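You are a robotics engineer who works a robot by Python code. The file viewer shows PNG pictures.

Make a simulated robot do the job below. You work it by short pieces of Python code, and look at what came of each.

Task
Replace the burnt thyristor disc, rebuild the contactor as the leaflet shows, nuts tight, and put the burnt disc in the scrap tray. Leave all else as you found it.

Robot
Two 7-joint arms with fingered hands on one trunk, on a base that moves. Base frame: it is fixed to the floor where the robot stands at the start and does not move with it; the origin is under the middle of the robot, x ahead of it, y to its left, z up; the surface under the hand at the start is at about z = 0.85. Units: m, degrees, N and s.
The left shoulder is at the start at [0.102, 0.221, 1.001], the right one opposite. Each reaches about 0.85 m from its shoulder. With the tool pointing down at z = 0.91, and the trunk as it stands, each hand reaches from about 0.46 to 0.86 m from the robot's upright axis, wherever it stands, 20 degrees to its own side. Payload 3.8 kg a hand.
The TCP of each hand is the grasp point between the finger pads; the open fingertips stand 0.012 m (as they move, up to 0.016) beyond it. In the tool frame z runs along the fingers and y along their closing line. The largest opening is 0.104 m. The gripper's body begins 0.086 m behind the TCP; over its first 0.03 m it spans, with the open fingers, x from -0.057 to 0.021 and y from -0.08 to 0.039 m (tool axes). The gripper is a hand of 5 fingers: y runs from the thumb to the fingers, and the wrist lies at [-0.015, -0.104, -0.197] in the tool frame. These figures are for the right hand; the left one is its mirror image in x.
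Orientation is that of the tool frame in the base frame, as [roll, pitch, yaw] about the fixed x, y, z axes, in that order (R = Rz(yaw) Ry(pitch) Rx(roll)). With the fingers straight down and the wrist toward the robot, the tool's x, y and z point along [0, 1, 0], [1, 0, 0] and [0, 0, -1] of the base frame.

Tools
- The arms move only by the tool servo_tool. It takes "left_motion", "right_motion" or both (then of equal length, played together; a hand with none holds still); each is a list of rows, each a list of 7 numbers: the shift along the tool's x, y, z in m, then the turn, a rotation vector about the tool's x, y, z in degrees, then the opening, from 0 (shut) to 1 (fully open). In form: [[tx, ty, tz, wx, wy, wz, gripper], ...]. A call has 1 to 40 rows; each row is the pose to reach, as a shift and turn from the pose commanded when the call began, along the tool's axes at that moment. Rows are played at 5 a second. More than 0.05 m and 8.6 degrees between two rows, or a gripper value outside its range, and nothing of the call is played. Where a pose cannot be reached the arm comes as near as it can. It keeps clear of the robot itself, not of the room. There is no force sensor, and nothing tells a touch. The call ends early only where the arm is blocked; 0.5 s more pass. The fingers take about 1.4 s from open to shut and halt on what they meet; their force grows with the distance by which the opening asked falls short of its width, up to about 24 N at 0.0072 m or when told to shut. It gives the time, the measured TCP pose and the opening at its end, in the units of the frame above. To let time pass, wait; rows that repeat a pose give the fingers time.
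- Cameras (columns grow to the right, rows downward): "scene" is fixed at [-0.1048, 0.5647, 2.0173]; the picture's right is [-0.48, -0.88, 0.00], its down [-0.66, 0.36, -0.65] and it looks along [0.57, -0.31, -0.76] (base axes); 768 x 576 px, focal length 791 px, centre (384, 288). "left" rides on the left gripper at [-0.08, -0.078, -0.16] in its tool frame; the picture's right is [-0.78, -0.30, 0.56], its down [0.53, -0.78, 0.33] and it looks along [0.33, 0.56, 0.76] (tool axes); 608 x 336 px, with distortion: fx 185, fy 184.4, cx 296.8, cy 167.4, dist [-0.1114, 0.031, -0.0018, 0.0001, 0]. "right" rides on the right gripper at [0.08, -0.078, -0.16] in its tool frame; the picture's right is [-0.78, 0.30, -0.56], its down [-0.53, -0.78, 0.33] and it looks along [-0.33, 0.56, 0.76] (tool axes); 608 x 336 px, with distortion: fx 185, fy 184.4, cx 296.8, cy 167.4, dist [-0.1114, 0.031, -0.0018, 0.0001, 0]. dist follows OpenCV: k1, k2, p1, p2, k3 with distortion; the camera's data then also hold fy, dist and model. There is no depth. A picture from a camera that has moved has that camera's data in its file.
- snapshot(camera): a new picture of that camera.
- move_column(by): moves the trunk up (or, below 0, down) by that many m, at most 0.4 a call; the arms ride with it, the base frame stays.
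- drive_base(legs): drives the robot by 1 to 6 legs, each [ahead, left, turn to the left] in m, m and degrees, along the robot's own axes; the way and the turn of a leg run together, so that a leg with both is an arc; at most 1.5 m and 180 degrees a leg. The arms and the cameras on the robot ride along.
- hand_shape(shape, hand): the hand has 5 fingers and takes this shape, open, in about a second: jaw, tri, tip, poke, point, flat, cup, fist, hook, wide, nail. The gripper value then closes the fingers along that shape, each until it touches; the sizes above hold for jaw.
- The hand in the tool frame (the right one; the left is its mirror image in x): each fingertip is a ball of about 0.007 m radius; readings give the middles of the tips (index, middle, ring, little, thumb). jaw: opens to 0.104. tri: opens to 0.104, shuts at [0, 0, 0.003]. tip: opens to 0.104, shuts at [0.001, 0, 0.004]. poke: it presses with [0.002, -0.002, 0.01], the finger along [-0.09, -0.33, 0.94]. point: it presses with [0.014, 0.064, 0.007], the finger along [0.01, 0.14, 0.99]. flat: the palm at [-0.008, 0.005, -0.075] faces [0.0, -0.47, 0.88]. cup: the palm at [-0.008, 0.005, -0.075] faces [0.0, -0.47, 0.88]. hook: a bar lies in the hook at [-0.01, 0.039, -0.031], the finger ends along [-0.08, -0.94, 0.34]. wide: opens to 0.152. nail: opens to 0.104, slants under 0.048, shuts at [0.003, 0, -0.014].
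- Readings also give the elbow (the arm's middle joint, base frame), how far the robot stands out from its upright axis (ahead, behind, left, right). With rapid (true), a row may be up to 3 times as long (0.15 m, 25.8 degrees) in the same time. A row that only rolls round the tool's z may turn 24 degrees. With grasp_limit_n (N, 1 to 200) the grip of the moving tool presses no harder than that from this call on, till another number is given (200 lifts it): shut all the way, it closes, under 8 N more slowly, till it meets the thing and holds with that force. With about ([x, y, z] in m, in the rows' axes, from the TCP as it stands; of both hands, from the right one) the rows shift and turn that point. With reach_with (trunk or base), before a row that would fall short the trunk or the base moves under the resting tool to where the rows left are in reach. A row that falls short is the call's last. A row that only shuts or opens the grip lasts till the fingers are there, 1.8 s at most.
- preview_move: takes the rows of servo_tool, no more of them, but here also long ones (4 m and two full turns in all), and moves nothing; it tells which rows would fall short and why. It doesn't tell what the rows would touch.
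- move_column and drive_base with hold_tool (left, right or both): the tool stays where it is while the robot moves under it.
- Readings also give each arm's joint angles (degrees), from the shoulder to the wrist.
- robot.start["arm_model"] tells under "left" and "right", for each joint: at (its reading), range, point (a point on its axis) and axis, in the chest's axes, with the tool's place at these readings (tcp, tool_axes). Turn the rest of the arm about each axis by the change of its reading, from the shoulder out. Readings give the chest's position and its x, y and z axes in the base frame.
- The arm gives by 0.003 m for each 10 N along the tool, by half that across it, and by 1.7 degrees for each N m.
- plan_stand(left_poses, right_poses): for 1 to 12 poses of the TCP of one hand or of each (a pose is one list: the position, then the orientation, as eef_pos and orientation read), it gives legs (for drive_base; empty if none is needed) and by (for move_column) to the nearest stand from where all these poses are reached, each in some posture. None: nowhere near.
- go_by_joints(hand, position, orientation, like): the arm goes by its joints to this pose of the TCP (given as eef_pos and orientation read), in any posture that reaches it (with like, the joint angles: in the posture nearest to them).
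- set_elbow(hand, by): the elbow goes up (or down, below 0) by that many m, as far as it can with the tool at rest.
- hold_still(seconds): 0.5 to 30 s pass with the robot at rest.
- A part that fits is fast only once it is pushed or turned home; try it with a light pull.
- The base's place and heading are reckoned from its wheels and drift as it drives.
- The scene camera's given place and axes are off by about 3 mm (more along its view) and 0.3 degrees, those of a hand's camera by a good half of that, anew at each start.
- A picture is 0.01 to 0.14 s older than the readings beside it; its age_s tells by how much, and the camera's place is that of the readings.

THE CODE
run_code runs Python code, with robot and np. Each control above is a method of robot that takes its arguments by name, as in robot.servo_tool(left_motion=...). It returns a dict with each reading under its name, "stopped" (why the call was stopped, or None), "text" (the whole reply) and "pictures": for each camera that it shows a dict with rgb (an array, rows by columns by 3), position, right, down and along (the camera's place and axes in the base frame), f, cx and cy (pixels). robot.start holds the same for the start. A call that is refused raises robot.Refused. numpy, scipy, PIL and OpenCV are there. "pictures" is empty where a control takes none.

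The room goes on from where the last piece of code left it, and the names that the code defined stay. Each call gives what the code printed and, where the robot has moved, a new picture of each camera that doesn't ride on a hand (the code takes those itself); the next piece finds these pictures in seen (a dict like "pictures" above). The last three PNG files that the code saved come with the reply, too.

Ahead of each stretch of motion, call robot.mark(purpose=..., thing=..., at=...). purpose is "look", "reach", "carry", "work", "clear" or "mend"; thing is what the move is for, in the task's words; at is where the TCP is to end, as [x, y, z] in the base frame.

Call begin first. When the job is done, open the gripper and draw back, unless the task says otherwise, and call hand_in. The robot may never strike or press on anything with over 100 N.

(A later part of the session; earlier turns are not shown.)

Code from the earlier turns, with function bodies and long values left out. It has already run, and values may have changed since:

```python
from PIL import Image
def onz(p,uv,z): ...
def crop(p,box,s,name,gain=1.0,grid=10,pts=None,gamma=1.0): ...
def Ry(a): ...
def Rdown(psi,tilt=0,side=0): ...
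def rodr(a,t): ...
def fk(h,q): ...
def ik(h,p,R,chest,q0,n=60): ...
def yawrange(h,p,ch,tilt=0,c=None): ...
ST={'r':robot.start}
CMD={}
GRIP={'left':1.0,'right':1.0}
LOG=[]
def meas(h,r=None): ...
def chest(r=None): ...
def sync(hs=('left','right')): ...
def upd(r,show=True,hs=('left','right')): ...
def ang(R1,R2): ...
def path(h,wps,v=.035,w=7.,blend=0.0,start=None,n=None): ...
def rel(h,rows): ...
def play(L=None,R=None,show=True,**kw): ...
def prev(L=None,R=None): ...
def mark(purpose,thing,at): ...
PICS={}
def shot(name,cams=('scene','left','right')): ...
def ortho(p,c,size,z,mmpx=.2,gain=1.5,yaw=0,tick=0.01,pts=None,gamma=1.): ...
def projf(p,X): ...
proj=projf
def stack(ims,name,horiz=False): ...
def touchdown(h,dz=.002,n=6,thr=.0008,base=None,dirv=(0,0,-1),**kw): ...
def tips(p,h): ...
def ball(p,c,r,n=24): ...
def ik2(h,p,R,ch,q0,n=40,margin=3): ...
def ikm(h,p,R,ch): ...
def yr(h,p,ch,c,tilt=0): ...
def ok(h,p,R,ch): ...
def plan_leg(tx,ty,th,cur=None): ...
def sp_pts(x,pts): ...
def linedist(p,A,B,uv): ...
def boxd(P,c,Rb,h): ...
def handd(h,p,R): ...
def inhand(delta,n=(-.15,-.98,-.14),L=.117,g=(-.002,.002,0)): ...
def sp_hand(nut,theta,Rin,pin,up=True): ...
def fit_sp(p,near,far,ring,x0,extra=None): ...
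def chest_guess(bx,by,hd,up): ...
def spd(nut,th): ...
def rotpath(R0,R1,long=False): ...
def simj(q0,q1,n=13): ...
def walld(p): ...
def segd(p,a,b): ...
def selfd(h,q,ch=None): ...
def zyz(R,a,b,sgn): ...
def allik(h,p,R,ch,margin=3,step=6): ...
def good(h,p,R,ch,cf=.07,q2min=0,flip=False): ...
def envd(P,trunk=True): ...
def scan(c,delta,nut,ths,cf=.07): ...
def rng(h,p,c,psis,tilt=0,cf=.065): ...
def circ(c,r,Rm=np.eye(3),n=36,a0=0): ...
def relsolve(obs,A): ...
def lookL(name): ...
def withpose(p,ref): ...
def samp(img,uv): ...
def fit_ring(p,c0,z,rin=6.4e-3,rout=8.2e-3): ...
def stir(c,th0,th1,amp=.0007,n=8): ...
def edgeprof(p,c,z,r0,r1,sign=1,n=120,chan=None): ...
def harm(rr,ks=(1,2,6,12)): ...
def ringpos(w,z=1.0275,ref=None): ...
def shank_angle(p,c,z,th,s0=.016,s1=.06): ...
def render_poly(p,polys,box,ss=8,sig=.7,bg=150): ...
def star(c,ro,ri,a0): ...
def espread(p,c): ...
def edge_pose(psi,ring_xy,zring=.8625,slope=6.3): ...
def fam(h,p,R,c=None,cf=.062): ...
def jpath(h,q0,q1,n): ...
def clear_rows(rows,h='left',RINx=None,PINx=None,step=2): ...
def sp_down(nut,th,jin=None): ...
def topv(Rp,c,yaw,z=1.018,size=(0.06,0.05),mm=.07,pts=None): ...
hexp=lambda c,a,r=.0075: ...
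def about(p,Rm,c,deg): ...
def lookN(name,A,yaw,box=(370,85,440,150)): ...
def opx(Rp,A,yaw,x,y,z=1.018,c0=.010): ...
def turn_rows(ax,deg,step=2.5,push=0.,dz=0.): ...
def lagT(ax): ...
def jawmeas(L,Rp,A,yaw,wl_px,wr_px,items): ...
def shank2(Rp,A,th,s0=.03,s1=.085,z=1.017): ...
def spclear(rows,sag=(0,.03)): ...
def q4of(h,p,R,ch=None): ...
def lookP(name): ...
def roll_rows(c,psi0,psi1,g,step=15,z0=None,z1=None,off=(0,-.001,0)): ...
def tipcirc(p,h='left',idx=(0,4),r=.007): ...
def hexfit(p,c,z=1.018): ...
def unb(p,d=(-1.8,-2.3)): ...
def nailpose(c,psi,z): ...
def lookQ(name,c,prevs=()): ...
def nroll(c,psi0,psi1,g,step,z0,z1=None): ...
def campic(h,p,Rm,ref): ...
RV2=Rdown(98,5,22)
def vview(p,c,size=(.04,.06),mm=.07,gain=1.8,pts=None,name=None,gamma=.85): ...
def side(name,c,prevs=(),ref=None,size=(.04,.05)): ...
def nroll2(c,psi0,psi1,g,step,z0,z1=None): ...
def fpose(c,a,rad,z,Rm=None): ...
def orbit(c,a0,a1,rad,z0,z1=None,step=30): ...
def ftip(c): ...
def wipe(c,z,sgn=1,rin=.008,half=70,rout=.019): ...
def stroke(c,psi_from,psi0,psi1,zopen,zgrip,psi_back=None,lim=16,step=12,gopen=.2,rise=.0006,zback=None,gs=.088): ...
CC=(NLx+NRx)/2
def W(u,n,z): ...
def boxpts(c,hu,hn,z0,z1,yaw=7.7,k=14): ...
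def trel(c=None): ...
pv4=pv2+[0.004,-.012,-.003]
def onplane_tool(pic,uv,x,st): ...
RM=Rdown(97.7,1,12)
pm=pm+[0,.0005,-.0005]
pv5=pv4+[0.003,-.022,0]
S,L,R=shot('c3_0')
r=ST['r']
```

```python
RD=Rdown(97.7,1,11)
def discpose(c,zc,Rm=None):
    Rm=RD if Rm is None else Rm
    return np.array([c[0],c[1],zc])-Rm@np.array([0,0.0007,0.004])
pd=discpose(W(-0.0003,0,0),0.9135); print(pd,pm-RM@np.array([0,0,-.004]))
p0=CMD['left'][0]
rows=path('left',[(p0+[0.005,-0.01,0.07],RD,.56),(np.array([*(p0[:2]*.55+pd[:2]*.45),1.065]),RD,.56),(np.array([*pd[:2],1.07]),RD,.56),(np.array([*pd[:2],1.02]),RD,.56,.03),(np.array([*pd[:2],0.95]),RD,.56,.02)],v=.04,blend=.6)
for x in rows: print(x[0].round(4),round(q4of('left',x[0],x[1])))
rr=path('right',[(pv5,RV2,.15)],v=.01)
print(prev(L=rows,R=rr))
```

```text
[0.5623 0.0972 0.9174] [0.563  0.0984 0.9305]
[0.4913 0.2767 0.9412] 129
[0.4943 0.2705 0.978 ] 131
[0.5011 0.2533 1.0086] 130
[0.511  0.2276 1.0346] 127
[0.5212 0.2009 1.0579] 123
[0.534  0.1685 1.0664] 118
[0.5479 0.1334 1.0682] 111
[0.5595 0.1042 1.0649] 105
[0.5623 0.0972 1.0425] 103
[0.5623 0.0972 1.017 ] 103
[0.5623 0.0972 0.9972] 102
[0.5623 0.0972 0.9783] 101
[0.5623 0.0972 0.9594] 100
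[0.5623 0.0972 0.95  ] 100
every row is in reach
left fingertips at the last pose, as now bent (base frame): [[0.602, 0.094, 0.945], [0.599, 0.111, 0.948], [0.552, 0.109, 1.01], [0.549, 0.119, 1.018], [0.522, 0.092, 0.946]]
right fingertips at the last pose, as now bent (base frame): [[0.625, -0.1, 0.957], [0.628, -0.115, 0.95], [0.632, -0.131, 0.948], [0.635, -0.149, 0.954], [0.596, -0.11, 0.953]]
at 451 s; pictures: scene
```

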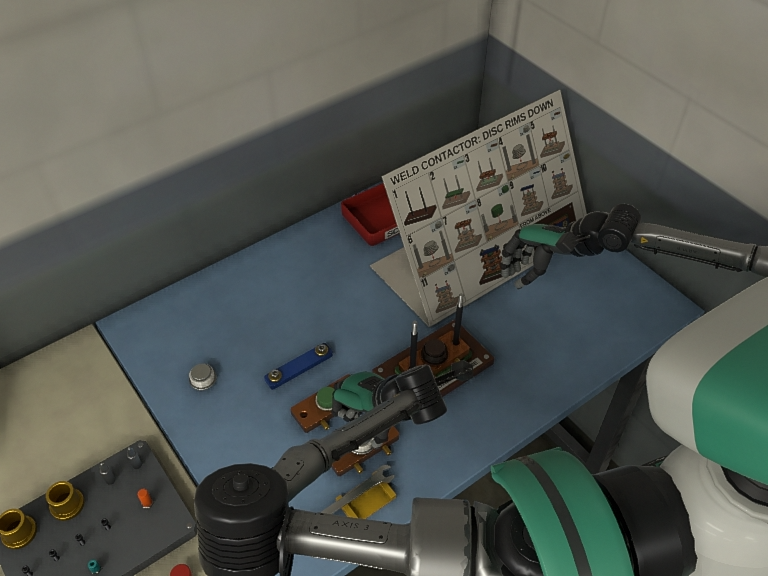

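```python
mark('reach','burnt thyristor disc',pd)
play(L=rows,R=rr)
S,L,R=shot('c3_1'); RREF=R
def discpts(c,z0,flip=False):
    E=np.eye(3)
    return np.vstack([circ(np.array([c[0],c[1],z0+.026]),.017,E,28),circ(np.array([c[0],c[1],z0+.020]),.0205,E,28),circ(np.array([c[0],c[1],z0+.0045]),.023,E,28)])
Lu=unb(L)
i1=crop(L,(270,110,400,230),6,None,gain=1.6,pts=proj(Lu,discpts(CC,.897)))
i2=crop(R,(60,60,200,220),5,None,gain=1.6,pts=proj(R,discpts(CC,.897)))
stack([i1,i2],'a.png',True)
```

```text
left t=454.6 p=[0.5616 0.096  0.9503] o=[178.8 -11.1  97.9] w=0.0580 q=[91, 32, -106, 100, 47, -85, 92] | err mm [-0.7 -1.2  0.3] deg [ 0.1 -0.2 -0. ]
right t=454.6 p=[ 0.6118 -0.109   0.9577] o=[174.6 -21.9 100.1] w=0.0161 q=[76, 36, -87, 76, -96, 34, -156] | err mm [0.5 1.1 1.5] deg [-0.  -0.   0.1]
at 455 s; pictures: scene, a.png
```

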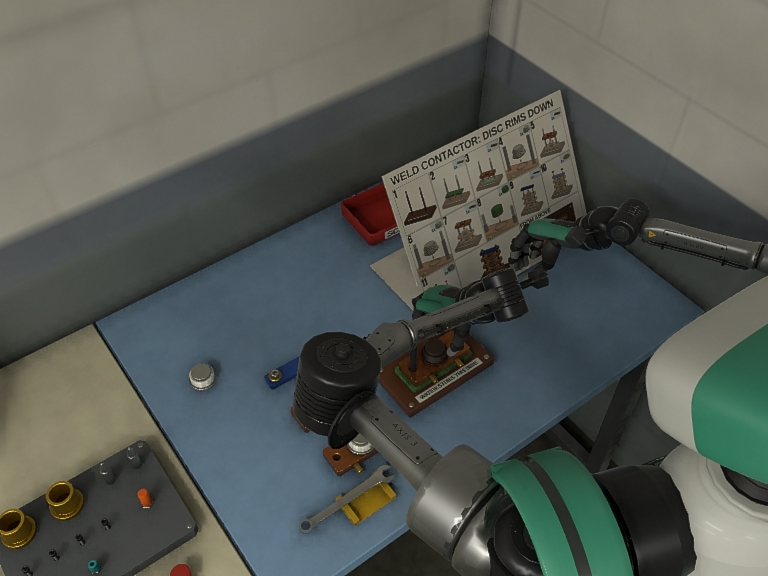

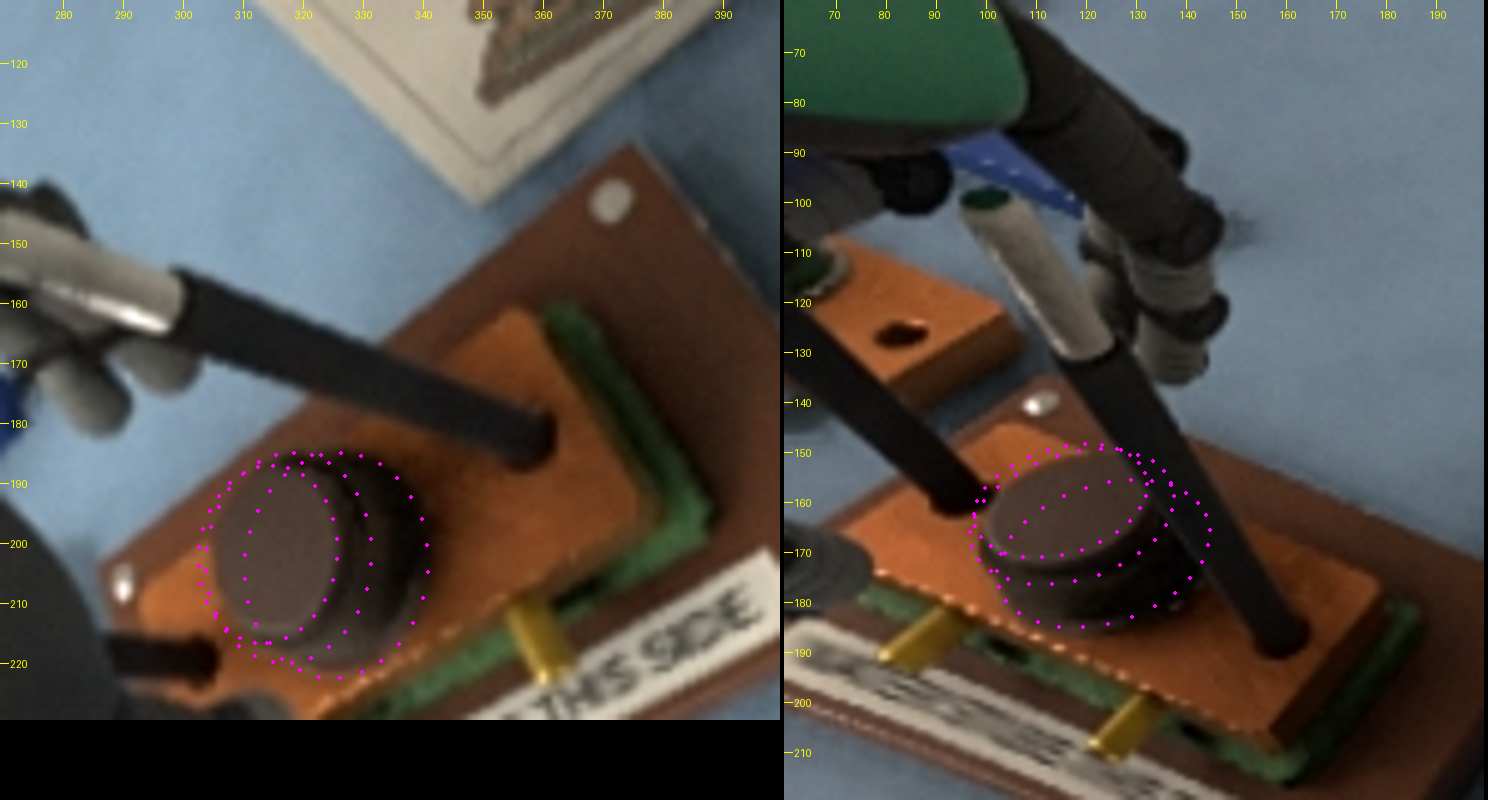

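```python
rows=path('left',[(pd+[0,0,.008],RD,.54,.013),(pd,RD,.52,.005)],blend=.3)
play(L=rows)
S,L,R=shot('c3_2')
e=(meas('left')[0]-pd)*1e3
Lu=unb(L)
i1=crop(L,(250,110,400,230),6,None,gain=1.6,pts=proj(Lu,discpts(CC,.897)))
i2=crop(R,(60,60,200,220),5,None,gain=1.6,pts=proj(withpose(R,RREF),discpts(CC,.897)))
stack([i1,i2],'a.png',True)
print(tips(L,'left'))
```

```text
left t=455.9 p=[0.5631 0.097  0.9177] o=[179.  -11.2  97.9] w=0.0530 q=[89, 31, -109, 98, 45, -82, 94] | err mm [ 0.8 -0.2  0.3] deg [0.2 0.  0. ]
[[0.5988 0.0936 0.9129]
 [0.5964 0.1111 0.9155]
 [0.5524 0.1085 0.9772]
 [0.5514 0.1188 0.9857]
 [0.5285 0.0931 0.914 ]]
at 456 s; pictures: scene, a.png
```

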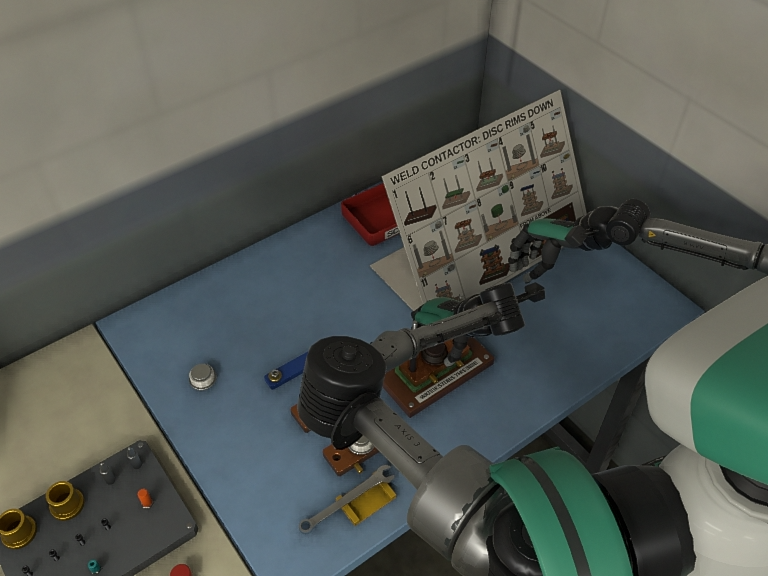

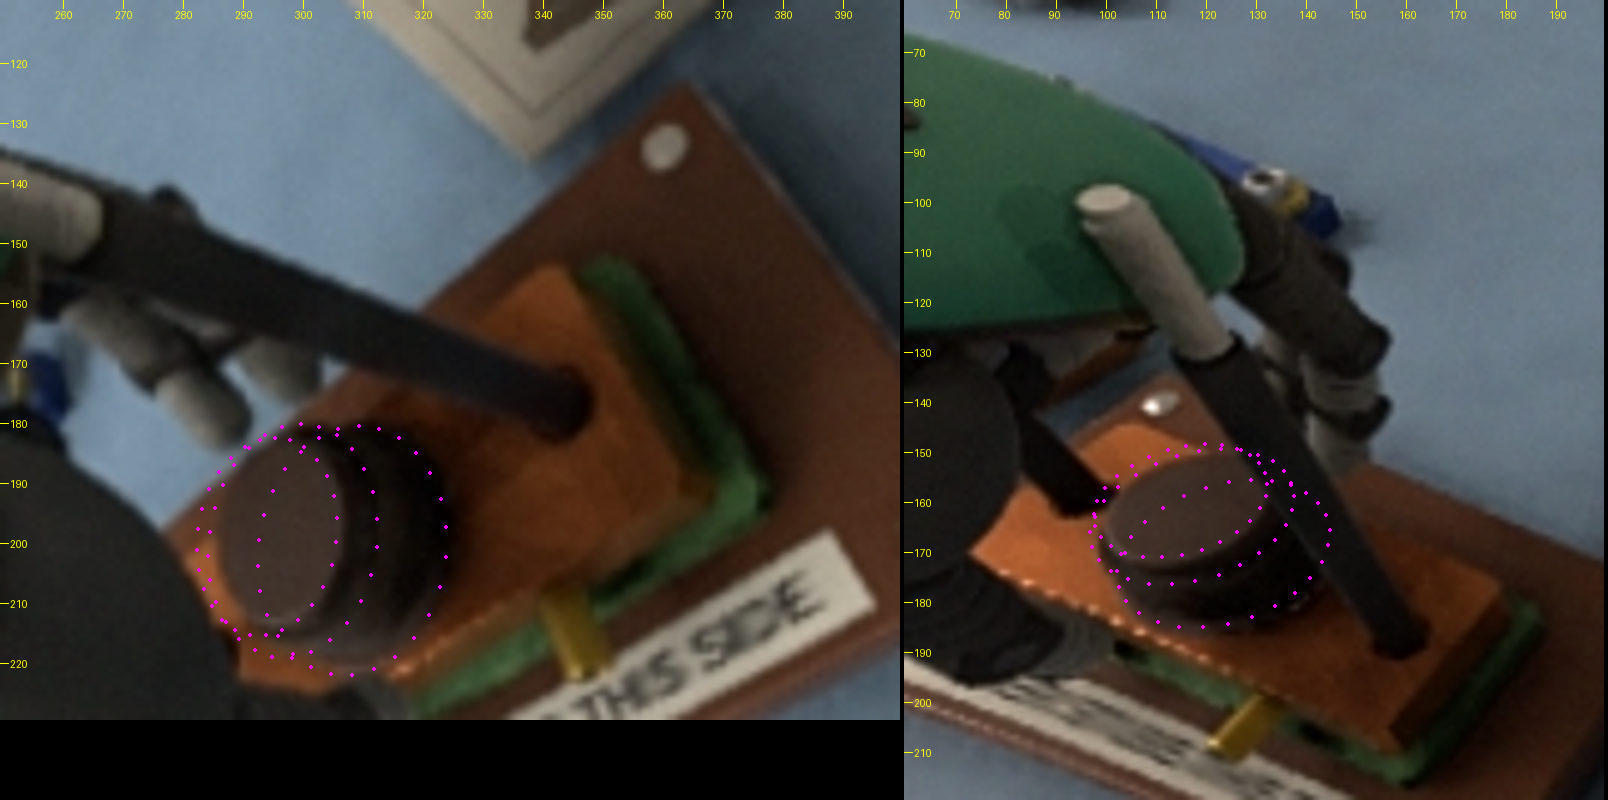

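```python
play(L=[(pd,RD,0.)],grasp_limit_n=15)
S,L,R=shot('c3_3'); print(np.array(ST['r']['left_fingertips']).round(4).tolist()); PDm=meas('left')
PD2=discpose((0.75,0.385),0.8675)
mark('carry','burnt thyristor disc',PD2)
play(L=path('left',[(pd+[0,0,.03],RD,0.)],v=.012))
S,L2,R2=shot('c3_4'); print(np.array(ST['r']['left_fingertips']).round(4).tolist())
i1=crop(L,(260,150,360,240),7,None,gain=2.,gamma=.8)
i2=crop(L2,(260,150,360,240),7,None,gain=2.,gamma=.8)
stack([i1,i2],'a.png',True)
stack([crop(R,(60,90,200,220),5,None,gain=1.8),crop(R2,(60,90,200,220),5,None,gain=1.8)],'b.png',True)
```

```text
left t=457.6 p=[0.5635 0.0969 0.9177] o=[178.8 -11.   97.9] w=0.0350 q=[89, 31, -109, 98, 45, -82, 94] | err mm [ 1.2 -0.3  0.3] deg [ 0.  -0.2 -0. ]
[[-0.0087, 0.0239, 0.0038], [0.0096, 0.0251, 0.0042], [0.0254, -0.0075, -0.0601], [0.0355, -0.0082, -0.0666], [0.0, -0.0255, 0.0033]]
left t=458.9 p=[0.5634 0.0966 0.9463] o=[178.8 -11.   97.9] w=0.0354 q=[91, 32, -106, 100, 47, -85, 92] | err mm [ 1.1 -0.6 -1.1] deg [ 0.  -0.2 -0. ]
[[-0.0087, 0.0239, 0.0038], [0.0096, 0.0251, 0.0042], [0.0245, -0.0048, -0.0651], [0.037, -0.0051, -0.0716], [0.0, -0.0255, 0.0033]]
at 459 s; pictures: scene, a.png, b.png
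```

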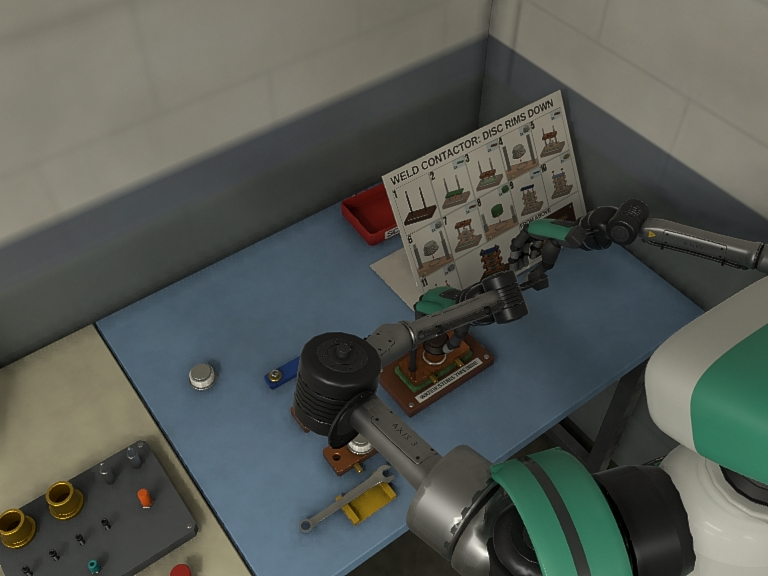

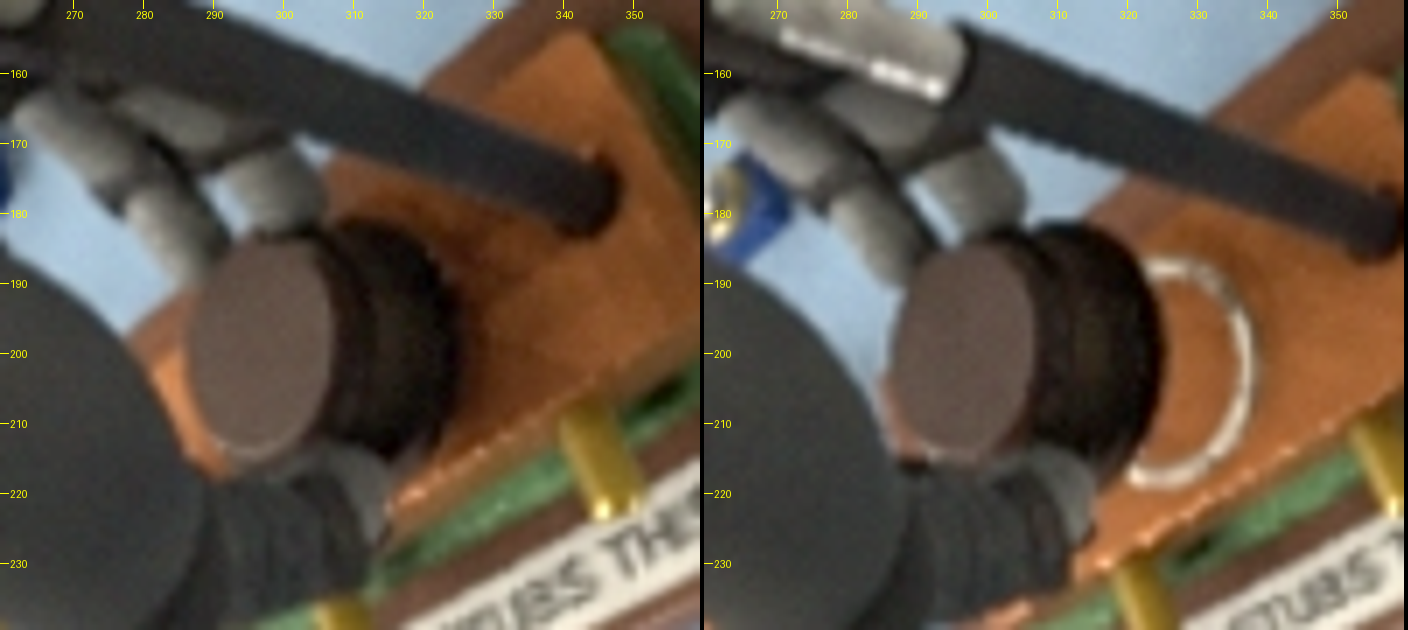

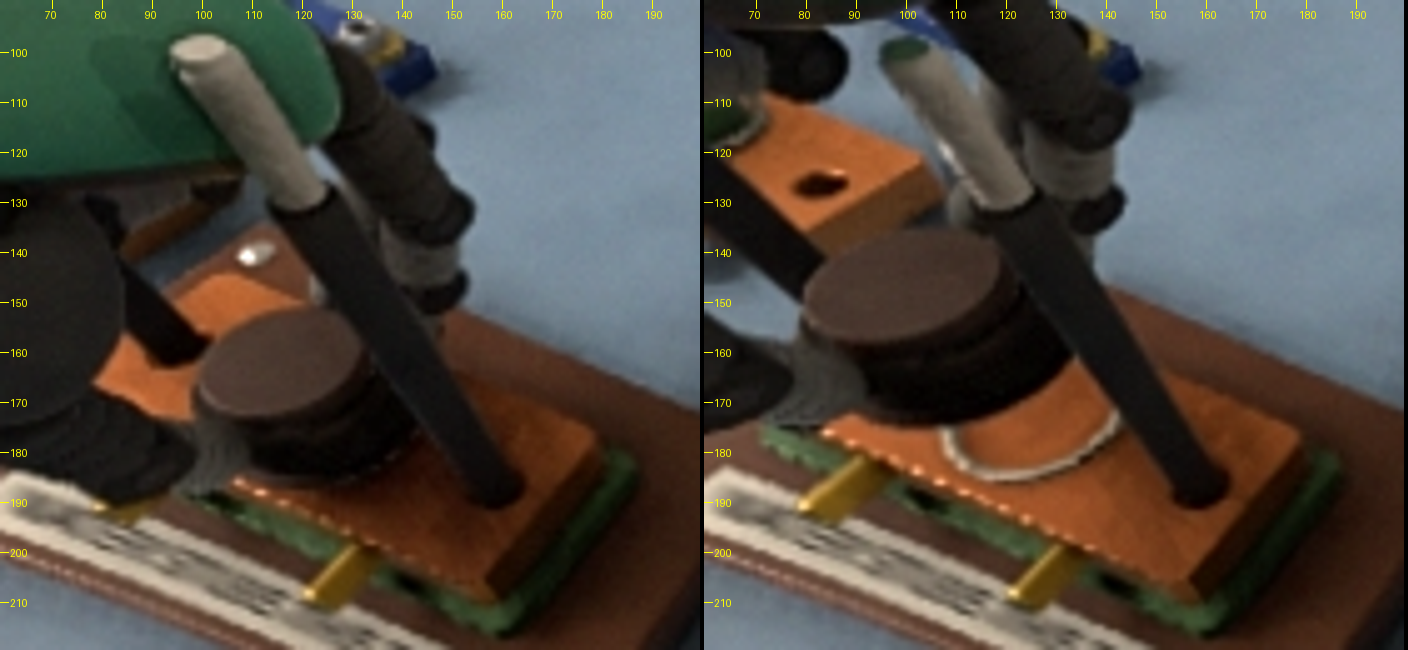

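```python
p0=CMD['left'][0]
rows=path('left',[(np.array([*p0[:2],1.0]),RD,0.,.025),(np.array([*p0[:2],1.075]),RD,0.,.035),(np.array([0.62,0.19,1.07]),RD,0.),(PD2+[0,0,.07],RD,0.),(PD2+[0,0,.006],RD,0.,.025)],v=.04,blend=.6)
for x in rows: print(x[0].round(4),round(q4of('left',x[0],x[1])))
t=prev(L=rows); print(t[:200])
if t.startswith('every'):
    play(L=rows)
    S,L,R=shot('c3_5')
    crop(L,(150,80,450,300),4,'a.png',gain=1.5,gamma=.9)
```

```text
[0.5623 0.0972 0.9593] 101
[0.5623 0.0972 0.9831] 102
[0.5623 0.0972 1.0104] 103
[0.5623 0.0972 1.0431] 104
[0.5664 0.1039 1.0693] 104
[0.5833 0.131  1.0732] 104
[0.6034 0.1633 1.0714] 102
[0.6231 0.1944 1.065 ] 100
[0.6417 0.2226 1.0484] 97
[0.6602 0.2504 1.03  ] 94
[0.6788 0.2782 1.0116] 89
[0.6973 0.306  0.9932] 83
[0.7158 0.3338 0.9748] 76
[0.7343 0.3615 0.9564] 68
[0.7475 0.3814 0.9364] 61
[0.7493 0.3841 0.9131] 57
[0.7493 0.3841 0.8893] 54
[0.7493 0.3841 0.8774] 52
every row is in reach
left fingertips at the last pose, as now bent (base frame): [[0.774, 0.379, 0.872], [0.772, 0.396, 0.875], [0.741, 0.395, 0.946], [0.739, 0.405, 0.954], [0.724, 0.381, 0.874]]
left t=463.0 p=[0.7493 0.3836 0.8765] o=[178.8 -11.1  97.9] w=0.0325 q=[81, 44, -106, 52, 59, -42, 48] | err mm [-0.  -0.5 -0.9] deg [ 0.1 -0.2 -0. ]
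at 463 s; pictures: scene, a.png
```

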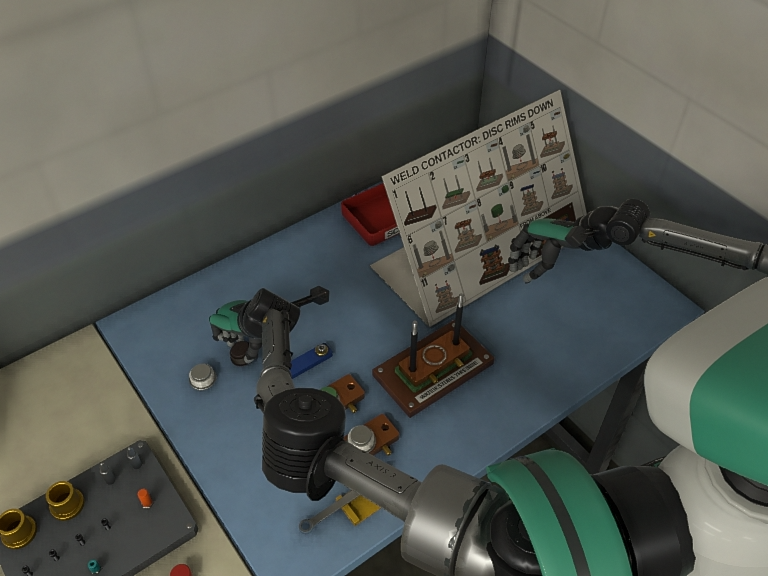

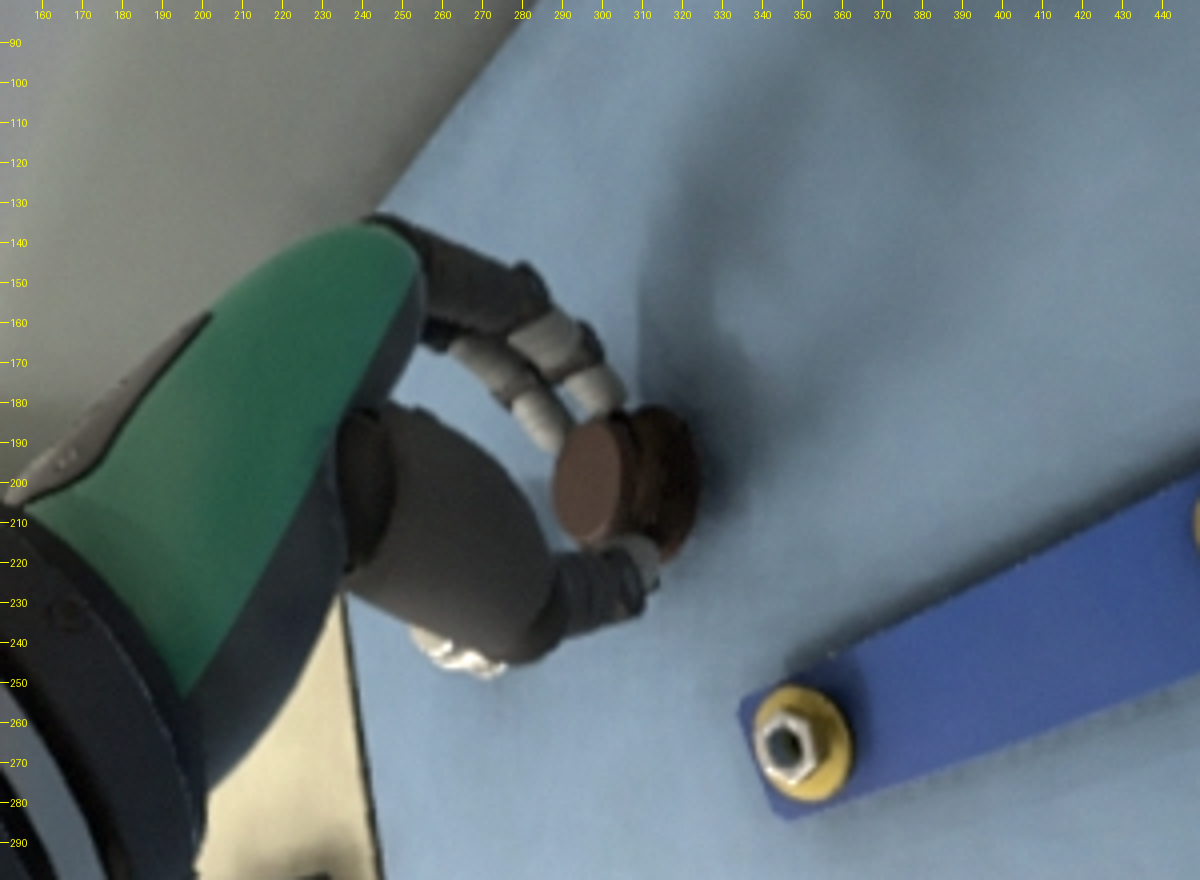

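```python
La=PICS['c3_4','l']; Lb_=PICS['c3_5','l']
play(L=path('left',[(PD2+[0,0,-.0005],RD,0.)],v=.004))
S,L,R=shot('c3_6'); print(np.array(ST['r']['left_fingertips']).round(4).tolist())
stack([crop(x,(275,170,335,230),8,None,gain=2.,gamma=.8) for x in (La,Lb_,L)],'a.png',True)
```

```text
left t=463.9 p=[0.7495 0.3842 0.877 ] o=[178.5 -11.1  98. ] w=0.0329 q=[81, 44, -106, 52, 58, -41, 48] | err mm [0.2 0.1 6.1] deg [ 0.2 -0.5  0. ]
[[-0.0087, 0.0239, 0.0038], [0.0082, 0.0224, 0.0035], [0.0245, -0.0048, -0.0651], [0.037, -0.0051, -0.0716], [-0.0002, -0.0252, 0.0033]]
at 464 s; pictures: scene, a.png
```

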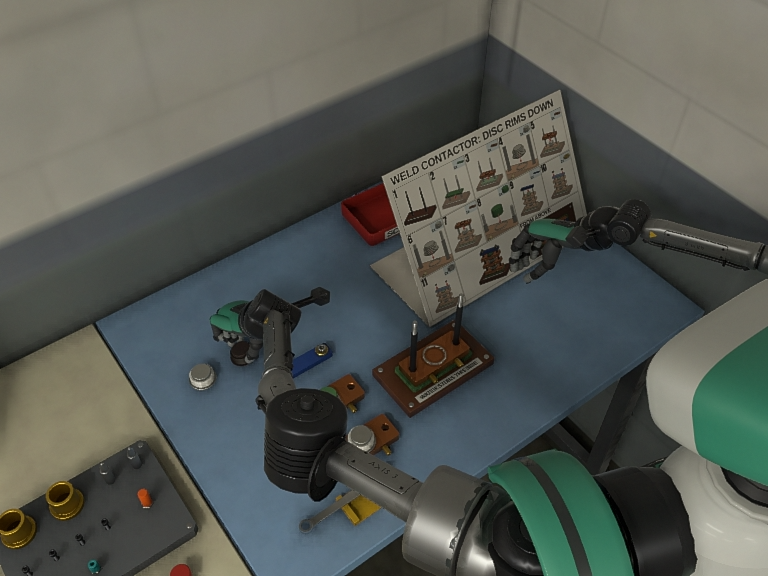

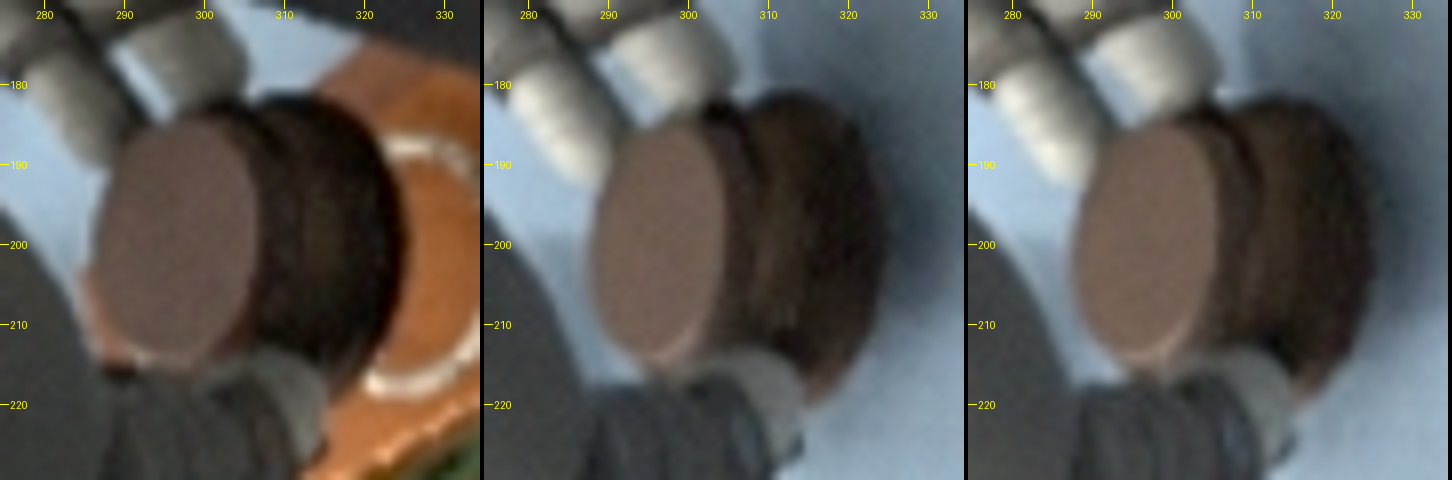

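```python
ND=np.array([0.742,0.463])
pn=discpose(ND,0.851+0.0145)
p0=PD2+[0,0,.003]
mark('clear','burnt thyristor disc',p0+[0,0,.04])
play(L=[(p0,RD,.5)],show=False)
mark('reach','new thyristor disc',pn)
rows=path('left',[(p0+[0,0,.042],RD,.58,.02),(pn+[0,0,.047],RD,.58),(pn+[0,0,.036],RD,.58,.015)],v=.03,blend=.5)
t=prev(L=rows); print(t[:100])
play(L=rows)
S,L,R=shot('c3_7')
crop(L,(250,130,420,260),7,'a.png',gain=1.2,pts=proj(unb(L),discpts(ND,.851)))
```

```text
every row is in reach
left fingertips at the last pose, as now bent (base frame): [[0.768, 0.457, 0.
left t=466.3 p=[0.7406 0.4619 0.9054] o=[179.1 -11.1  97.9] w=0.0602 q=[83, 53, -105, 54, 65, -40, 37] | err mm [-0.7 -0.2 -0. ] deg [0.1 0.1 0. ]
at 466 s; pictures: scene, a.png
```

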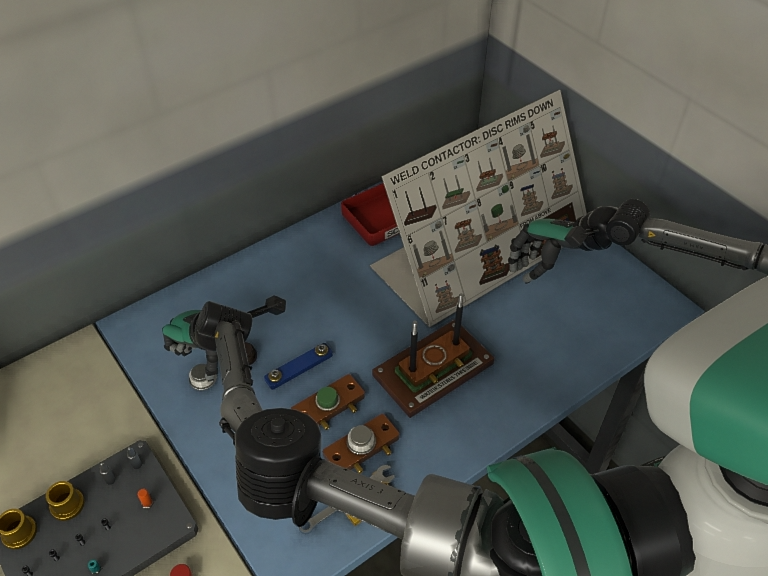

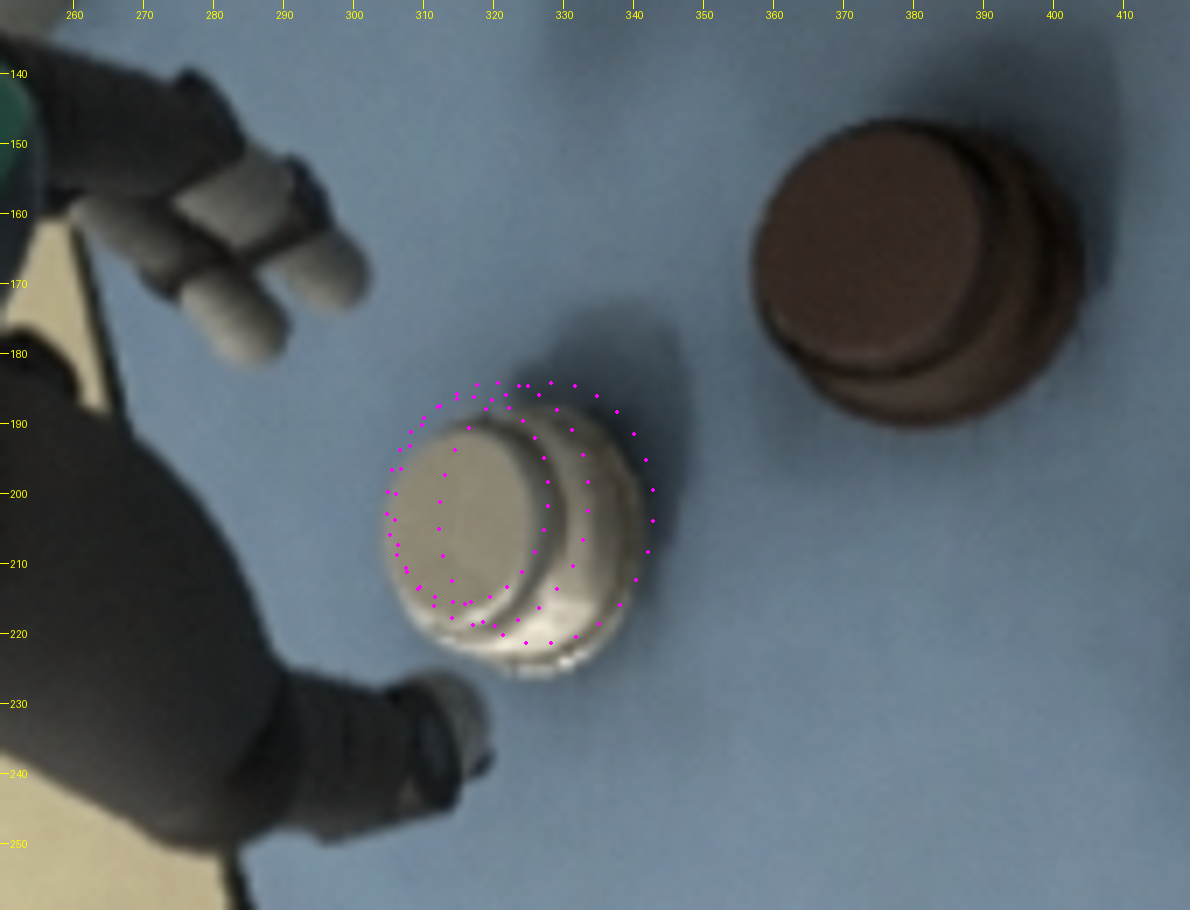

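```python
Lu=unb(L)
for z in (.875,.877,.879): print(z,onz(Lu,(315.2,204.0),z),onz(Lu,(373.5,164.3),z))
L1=unb(PICS['c3_1','l']); print('ref burnt in place',onz(L1,(315.3,200.0),.923),CC)
stack([ortho(Lu,onz(Lu,(315.2,204.0),.877),(.07,.07),.877,mmpx=.1,gain=1.2,yaw=7.7,tick=.005),ortho(Lu,onz(Lu,(373.5,164.3),.877),(.07,.07),.877,mmpx=.1,gain=3,yaw=7.7,tick=.005)],'a.png',True)
vview(Lu,[*onz(Lu,(315.2,204.0),.877)[:2],.864],size=(.06,.06),gain=1.2,name='b.png')
crop(S,(180,335,270,400),12,'c.png',gain=1.5)
print(onz(unb(S,(-.5,-.9)),(201.7,372.3),.877))
```

```text
0.875 [0.7394 0.4664 0.875 ] [0.7492 0.3869 0.875 ]
0.877 [0.7387 0.4649 0.877 ] [0.7484 0.3864 0.877 ]
0.879 [0.7379 0.4635 0.879 ] [0.7475 0.3859 0.879 ]
ref burnt in place [0.5638 0.0954 0.923 ] [0.5629 0.0984 1.012 ]
[0.7371 0.4636 0.877 ]
at 466 s; pictures: a.png, b.png, c.png
```

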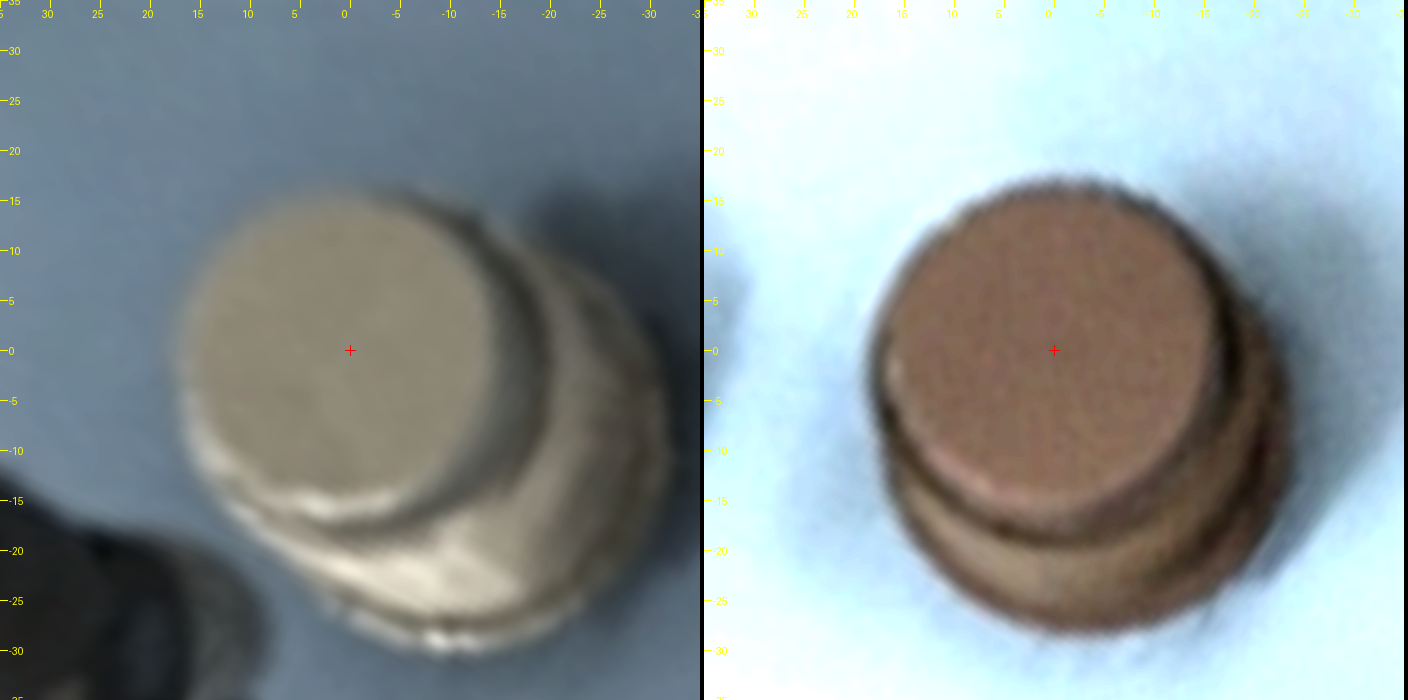

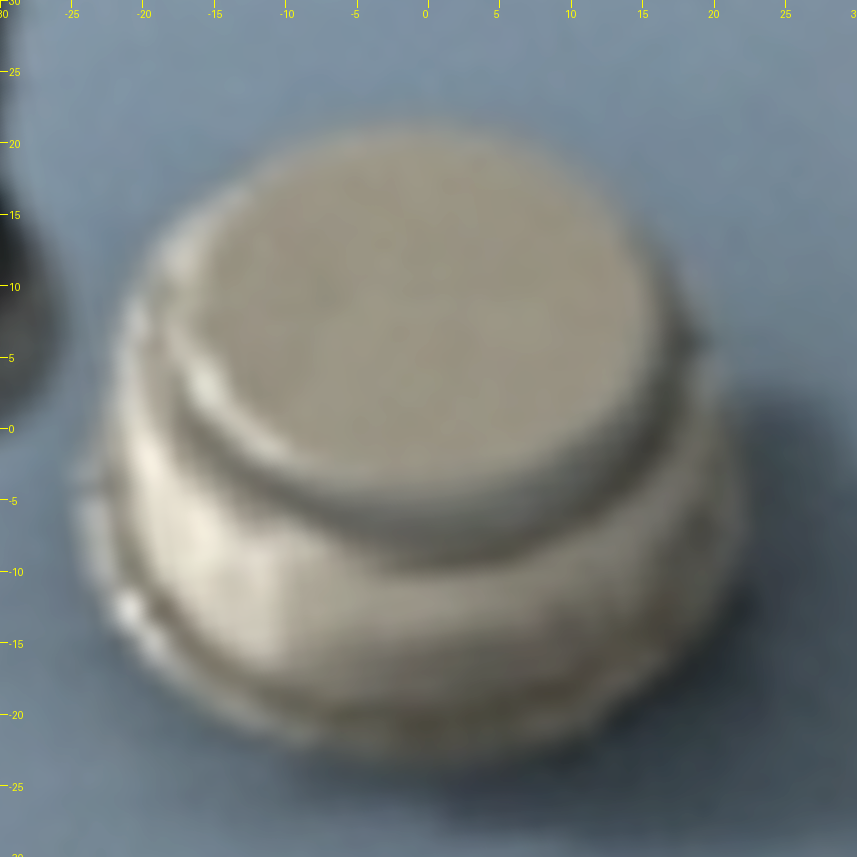

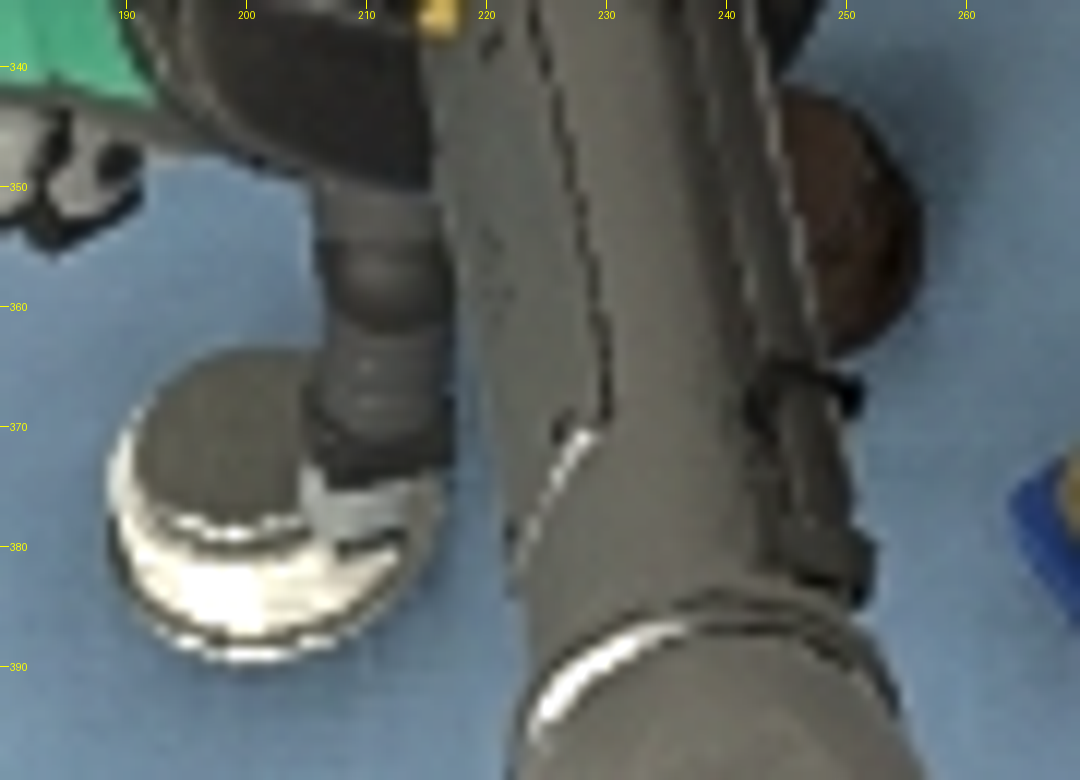

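```python
ND=np.array([0.7388,0.4656]); pn=discpose(ND,0.8515+0.014)
mark('reach','new thyristor disc',pn)
play(L=path('left',[(pn+[0,0,.02],RD,.56,.013),(pn,RD,.52,.008)],blend=.3))
S,L,R=shot('c3_8')
ref=PICS['c3_2','l']
Pn,Rn_=meas('left')
pp_=proj(unb(L),discpts(ND,.8515))
stack([crop(ref,(270,165,340,235),10,None,gain=2.2,gamma=.8,pts=proj(unb(ref),discpts(CC,.897))),crop(L,(270,165,340,235),10,None,gain=1.2,pts=pp_)],'a.png',True)
```

```text
left t=467.5 p=[0.7397 0.4644 0.8698] o=[179.1 -11.1  97.9] w=0.0552 q=[79, 50, -104, 50, 65, -36, 38] | err mm [ 1.6 -0.3  0.4] deg [0.1 0.1 0. ]
at 468 s; pictures: scene, a.png
```

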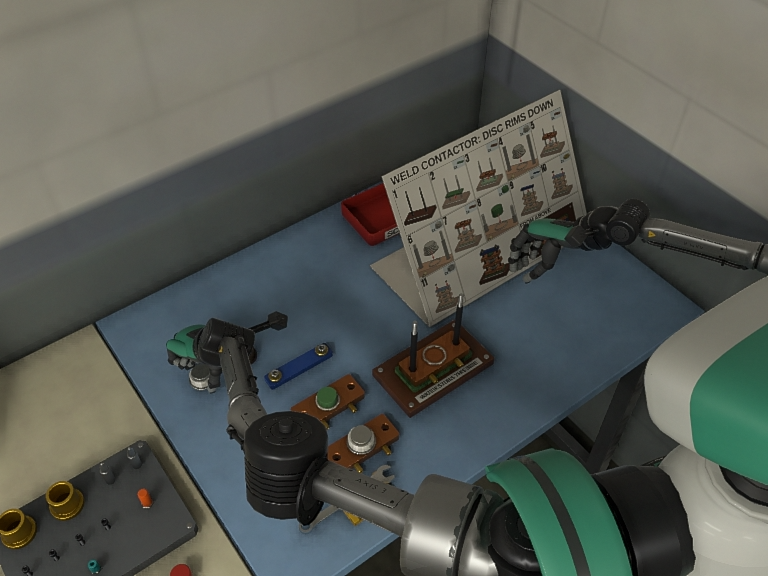

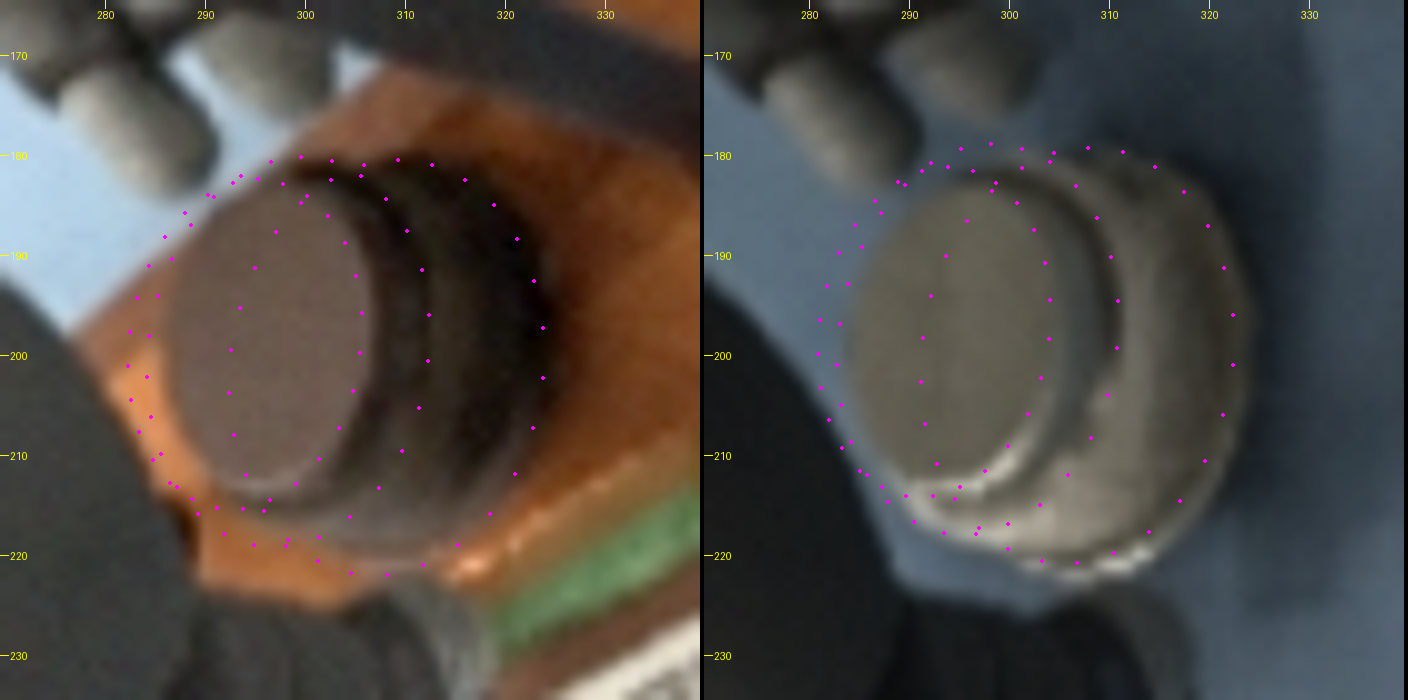

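```python
play(L=[(pn,RD,0.)],grasp_limit_n=16)
S,La,R=shot('c3_9'); print(np.array(ST['r']['left_fingertips']).round(4).tolist())
ps=pd+[0,0,-.002]
mark('carry','new thyristor disc',ps)
rows=path('left',[(pn+[0,0,.06],RD,0.,.025),(np.array([0.62,0.20,1.07]),RD,0.),(np.array([*pd[:2],1.078]),RD,0.),(np.array([*pd[:2],1.02]),RD,0.,.03),(np.array([*pd[:2],0.932]),RD,0.,.022)],v=.043,blend=.6)
for x in rows: print(x[0].round(4),round(q4of('left',x[0],x[1])))
t=prev(L=rows); print(t[:100])
stack([crop(PICS['c3_3','l'],(270,165,340,235),10,None,gain=2.2,gamma=.8),crop(La,(270,165,340,235),10,None,gain=1.2)],'a.png',True)
```

```text
left t=469.0 p=[0.7398 0.4642 0.8699] o=[178.9 -11.2  97.9] w=0.0356 q=[79, 50, -104, 50, 65, -36, 38] | err mm [ 1.7 -0.5  0.5] deg [ 0.2 -0.1 -0. ]
[[-0.0093, 0.0232, 0.0038], [0.0095, 0.0249, 0.004], [0.0251, -0.0068, -0.0601], [0.0363, -0.0084, -0.0658], [-0.0006, -0.0257, 0.003]]
[0.7381 0.4647 0.8816] 51
[0.7381 0.4647 0.9061] 55
[0.735  0.4578 0.9293] 60
[0.722  0.4286 0.9486] 69
[0.7066 0.3941 0.9669] 78
[0.6912 0.3596 0.9853] 84
[0.6758 0.325  1.0036] 90
[0.6604 0.2905 1.0219] 95
[0.645  0.2559 1.0403] 98
[0.6296 0.2214 1.0586] 100
[0.612  0.186  1.0705] 102
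[0.5917 0.1495 1.0739] 103
[0.5717 0.1139 1.0759] 104
[0.5624 0.0975 1.0611] 104
[0.5623 0.0972 1.0322] 104
[0.5623 0.0972 1.0073] 103
[0.5623 0.0972 0.9858] 102
[0.5623 0.0972 0.9643] 101
[0.5623 0.0972 0.9428] 100
[0.5623 0.0972 0.932 ] 99
every row is in reach
left fingertips at the last pose, as now bent (base frame): [[0.586, 0.092, 0.
at 469 s; pictures: scene, a.png
```

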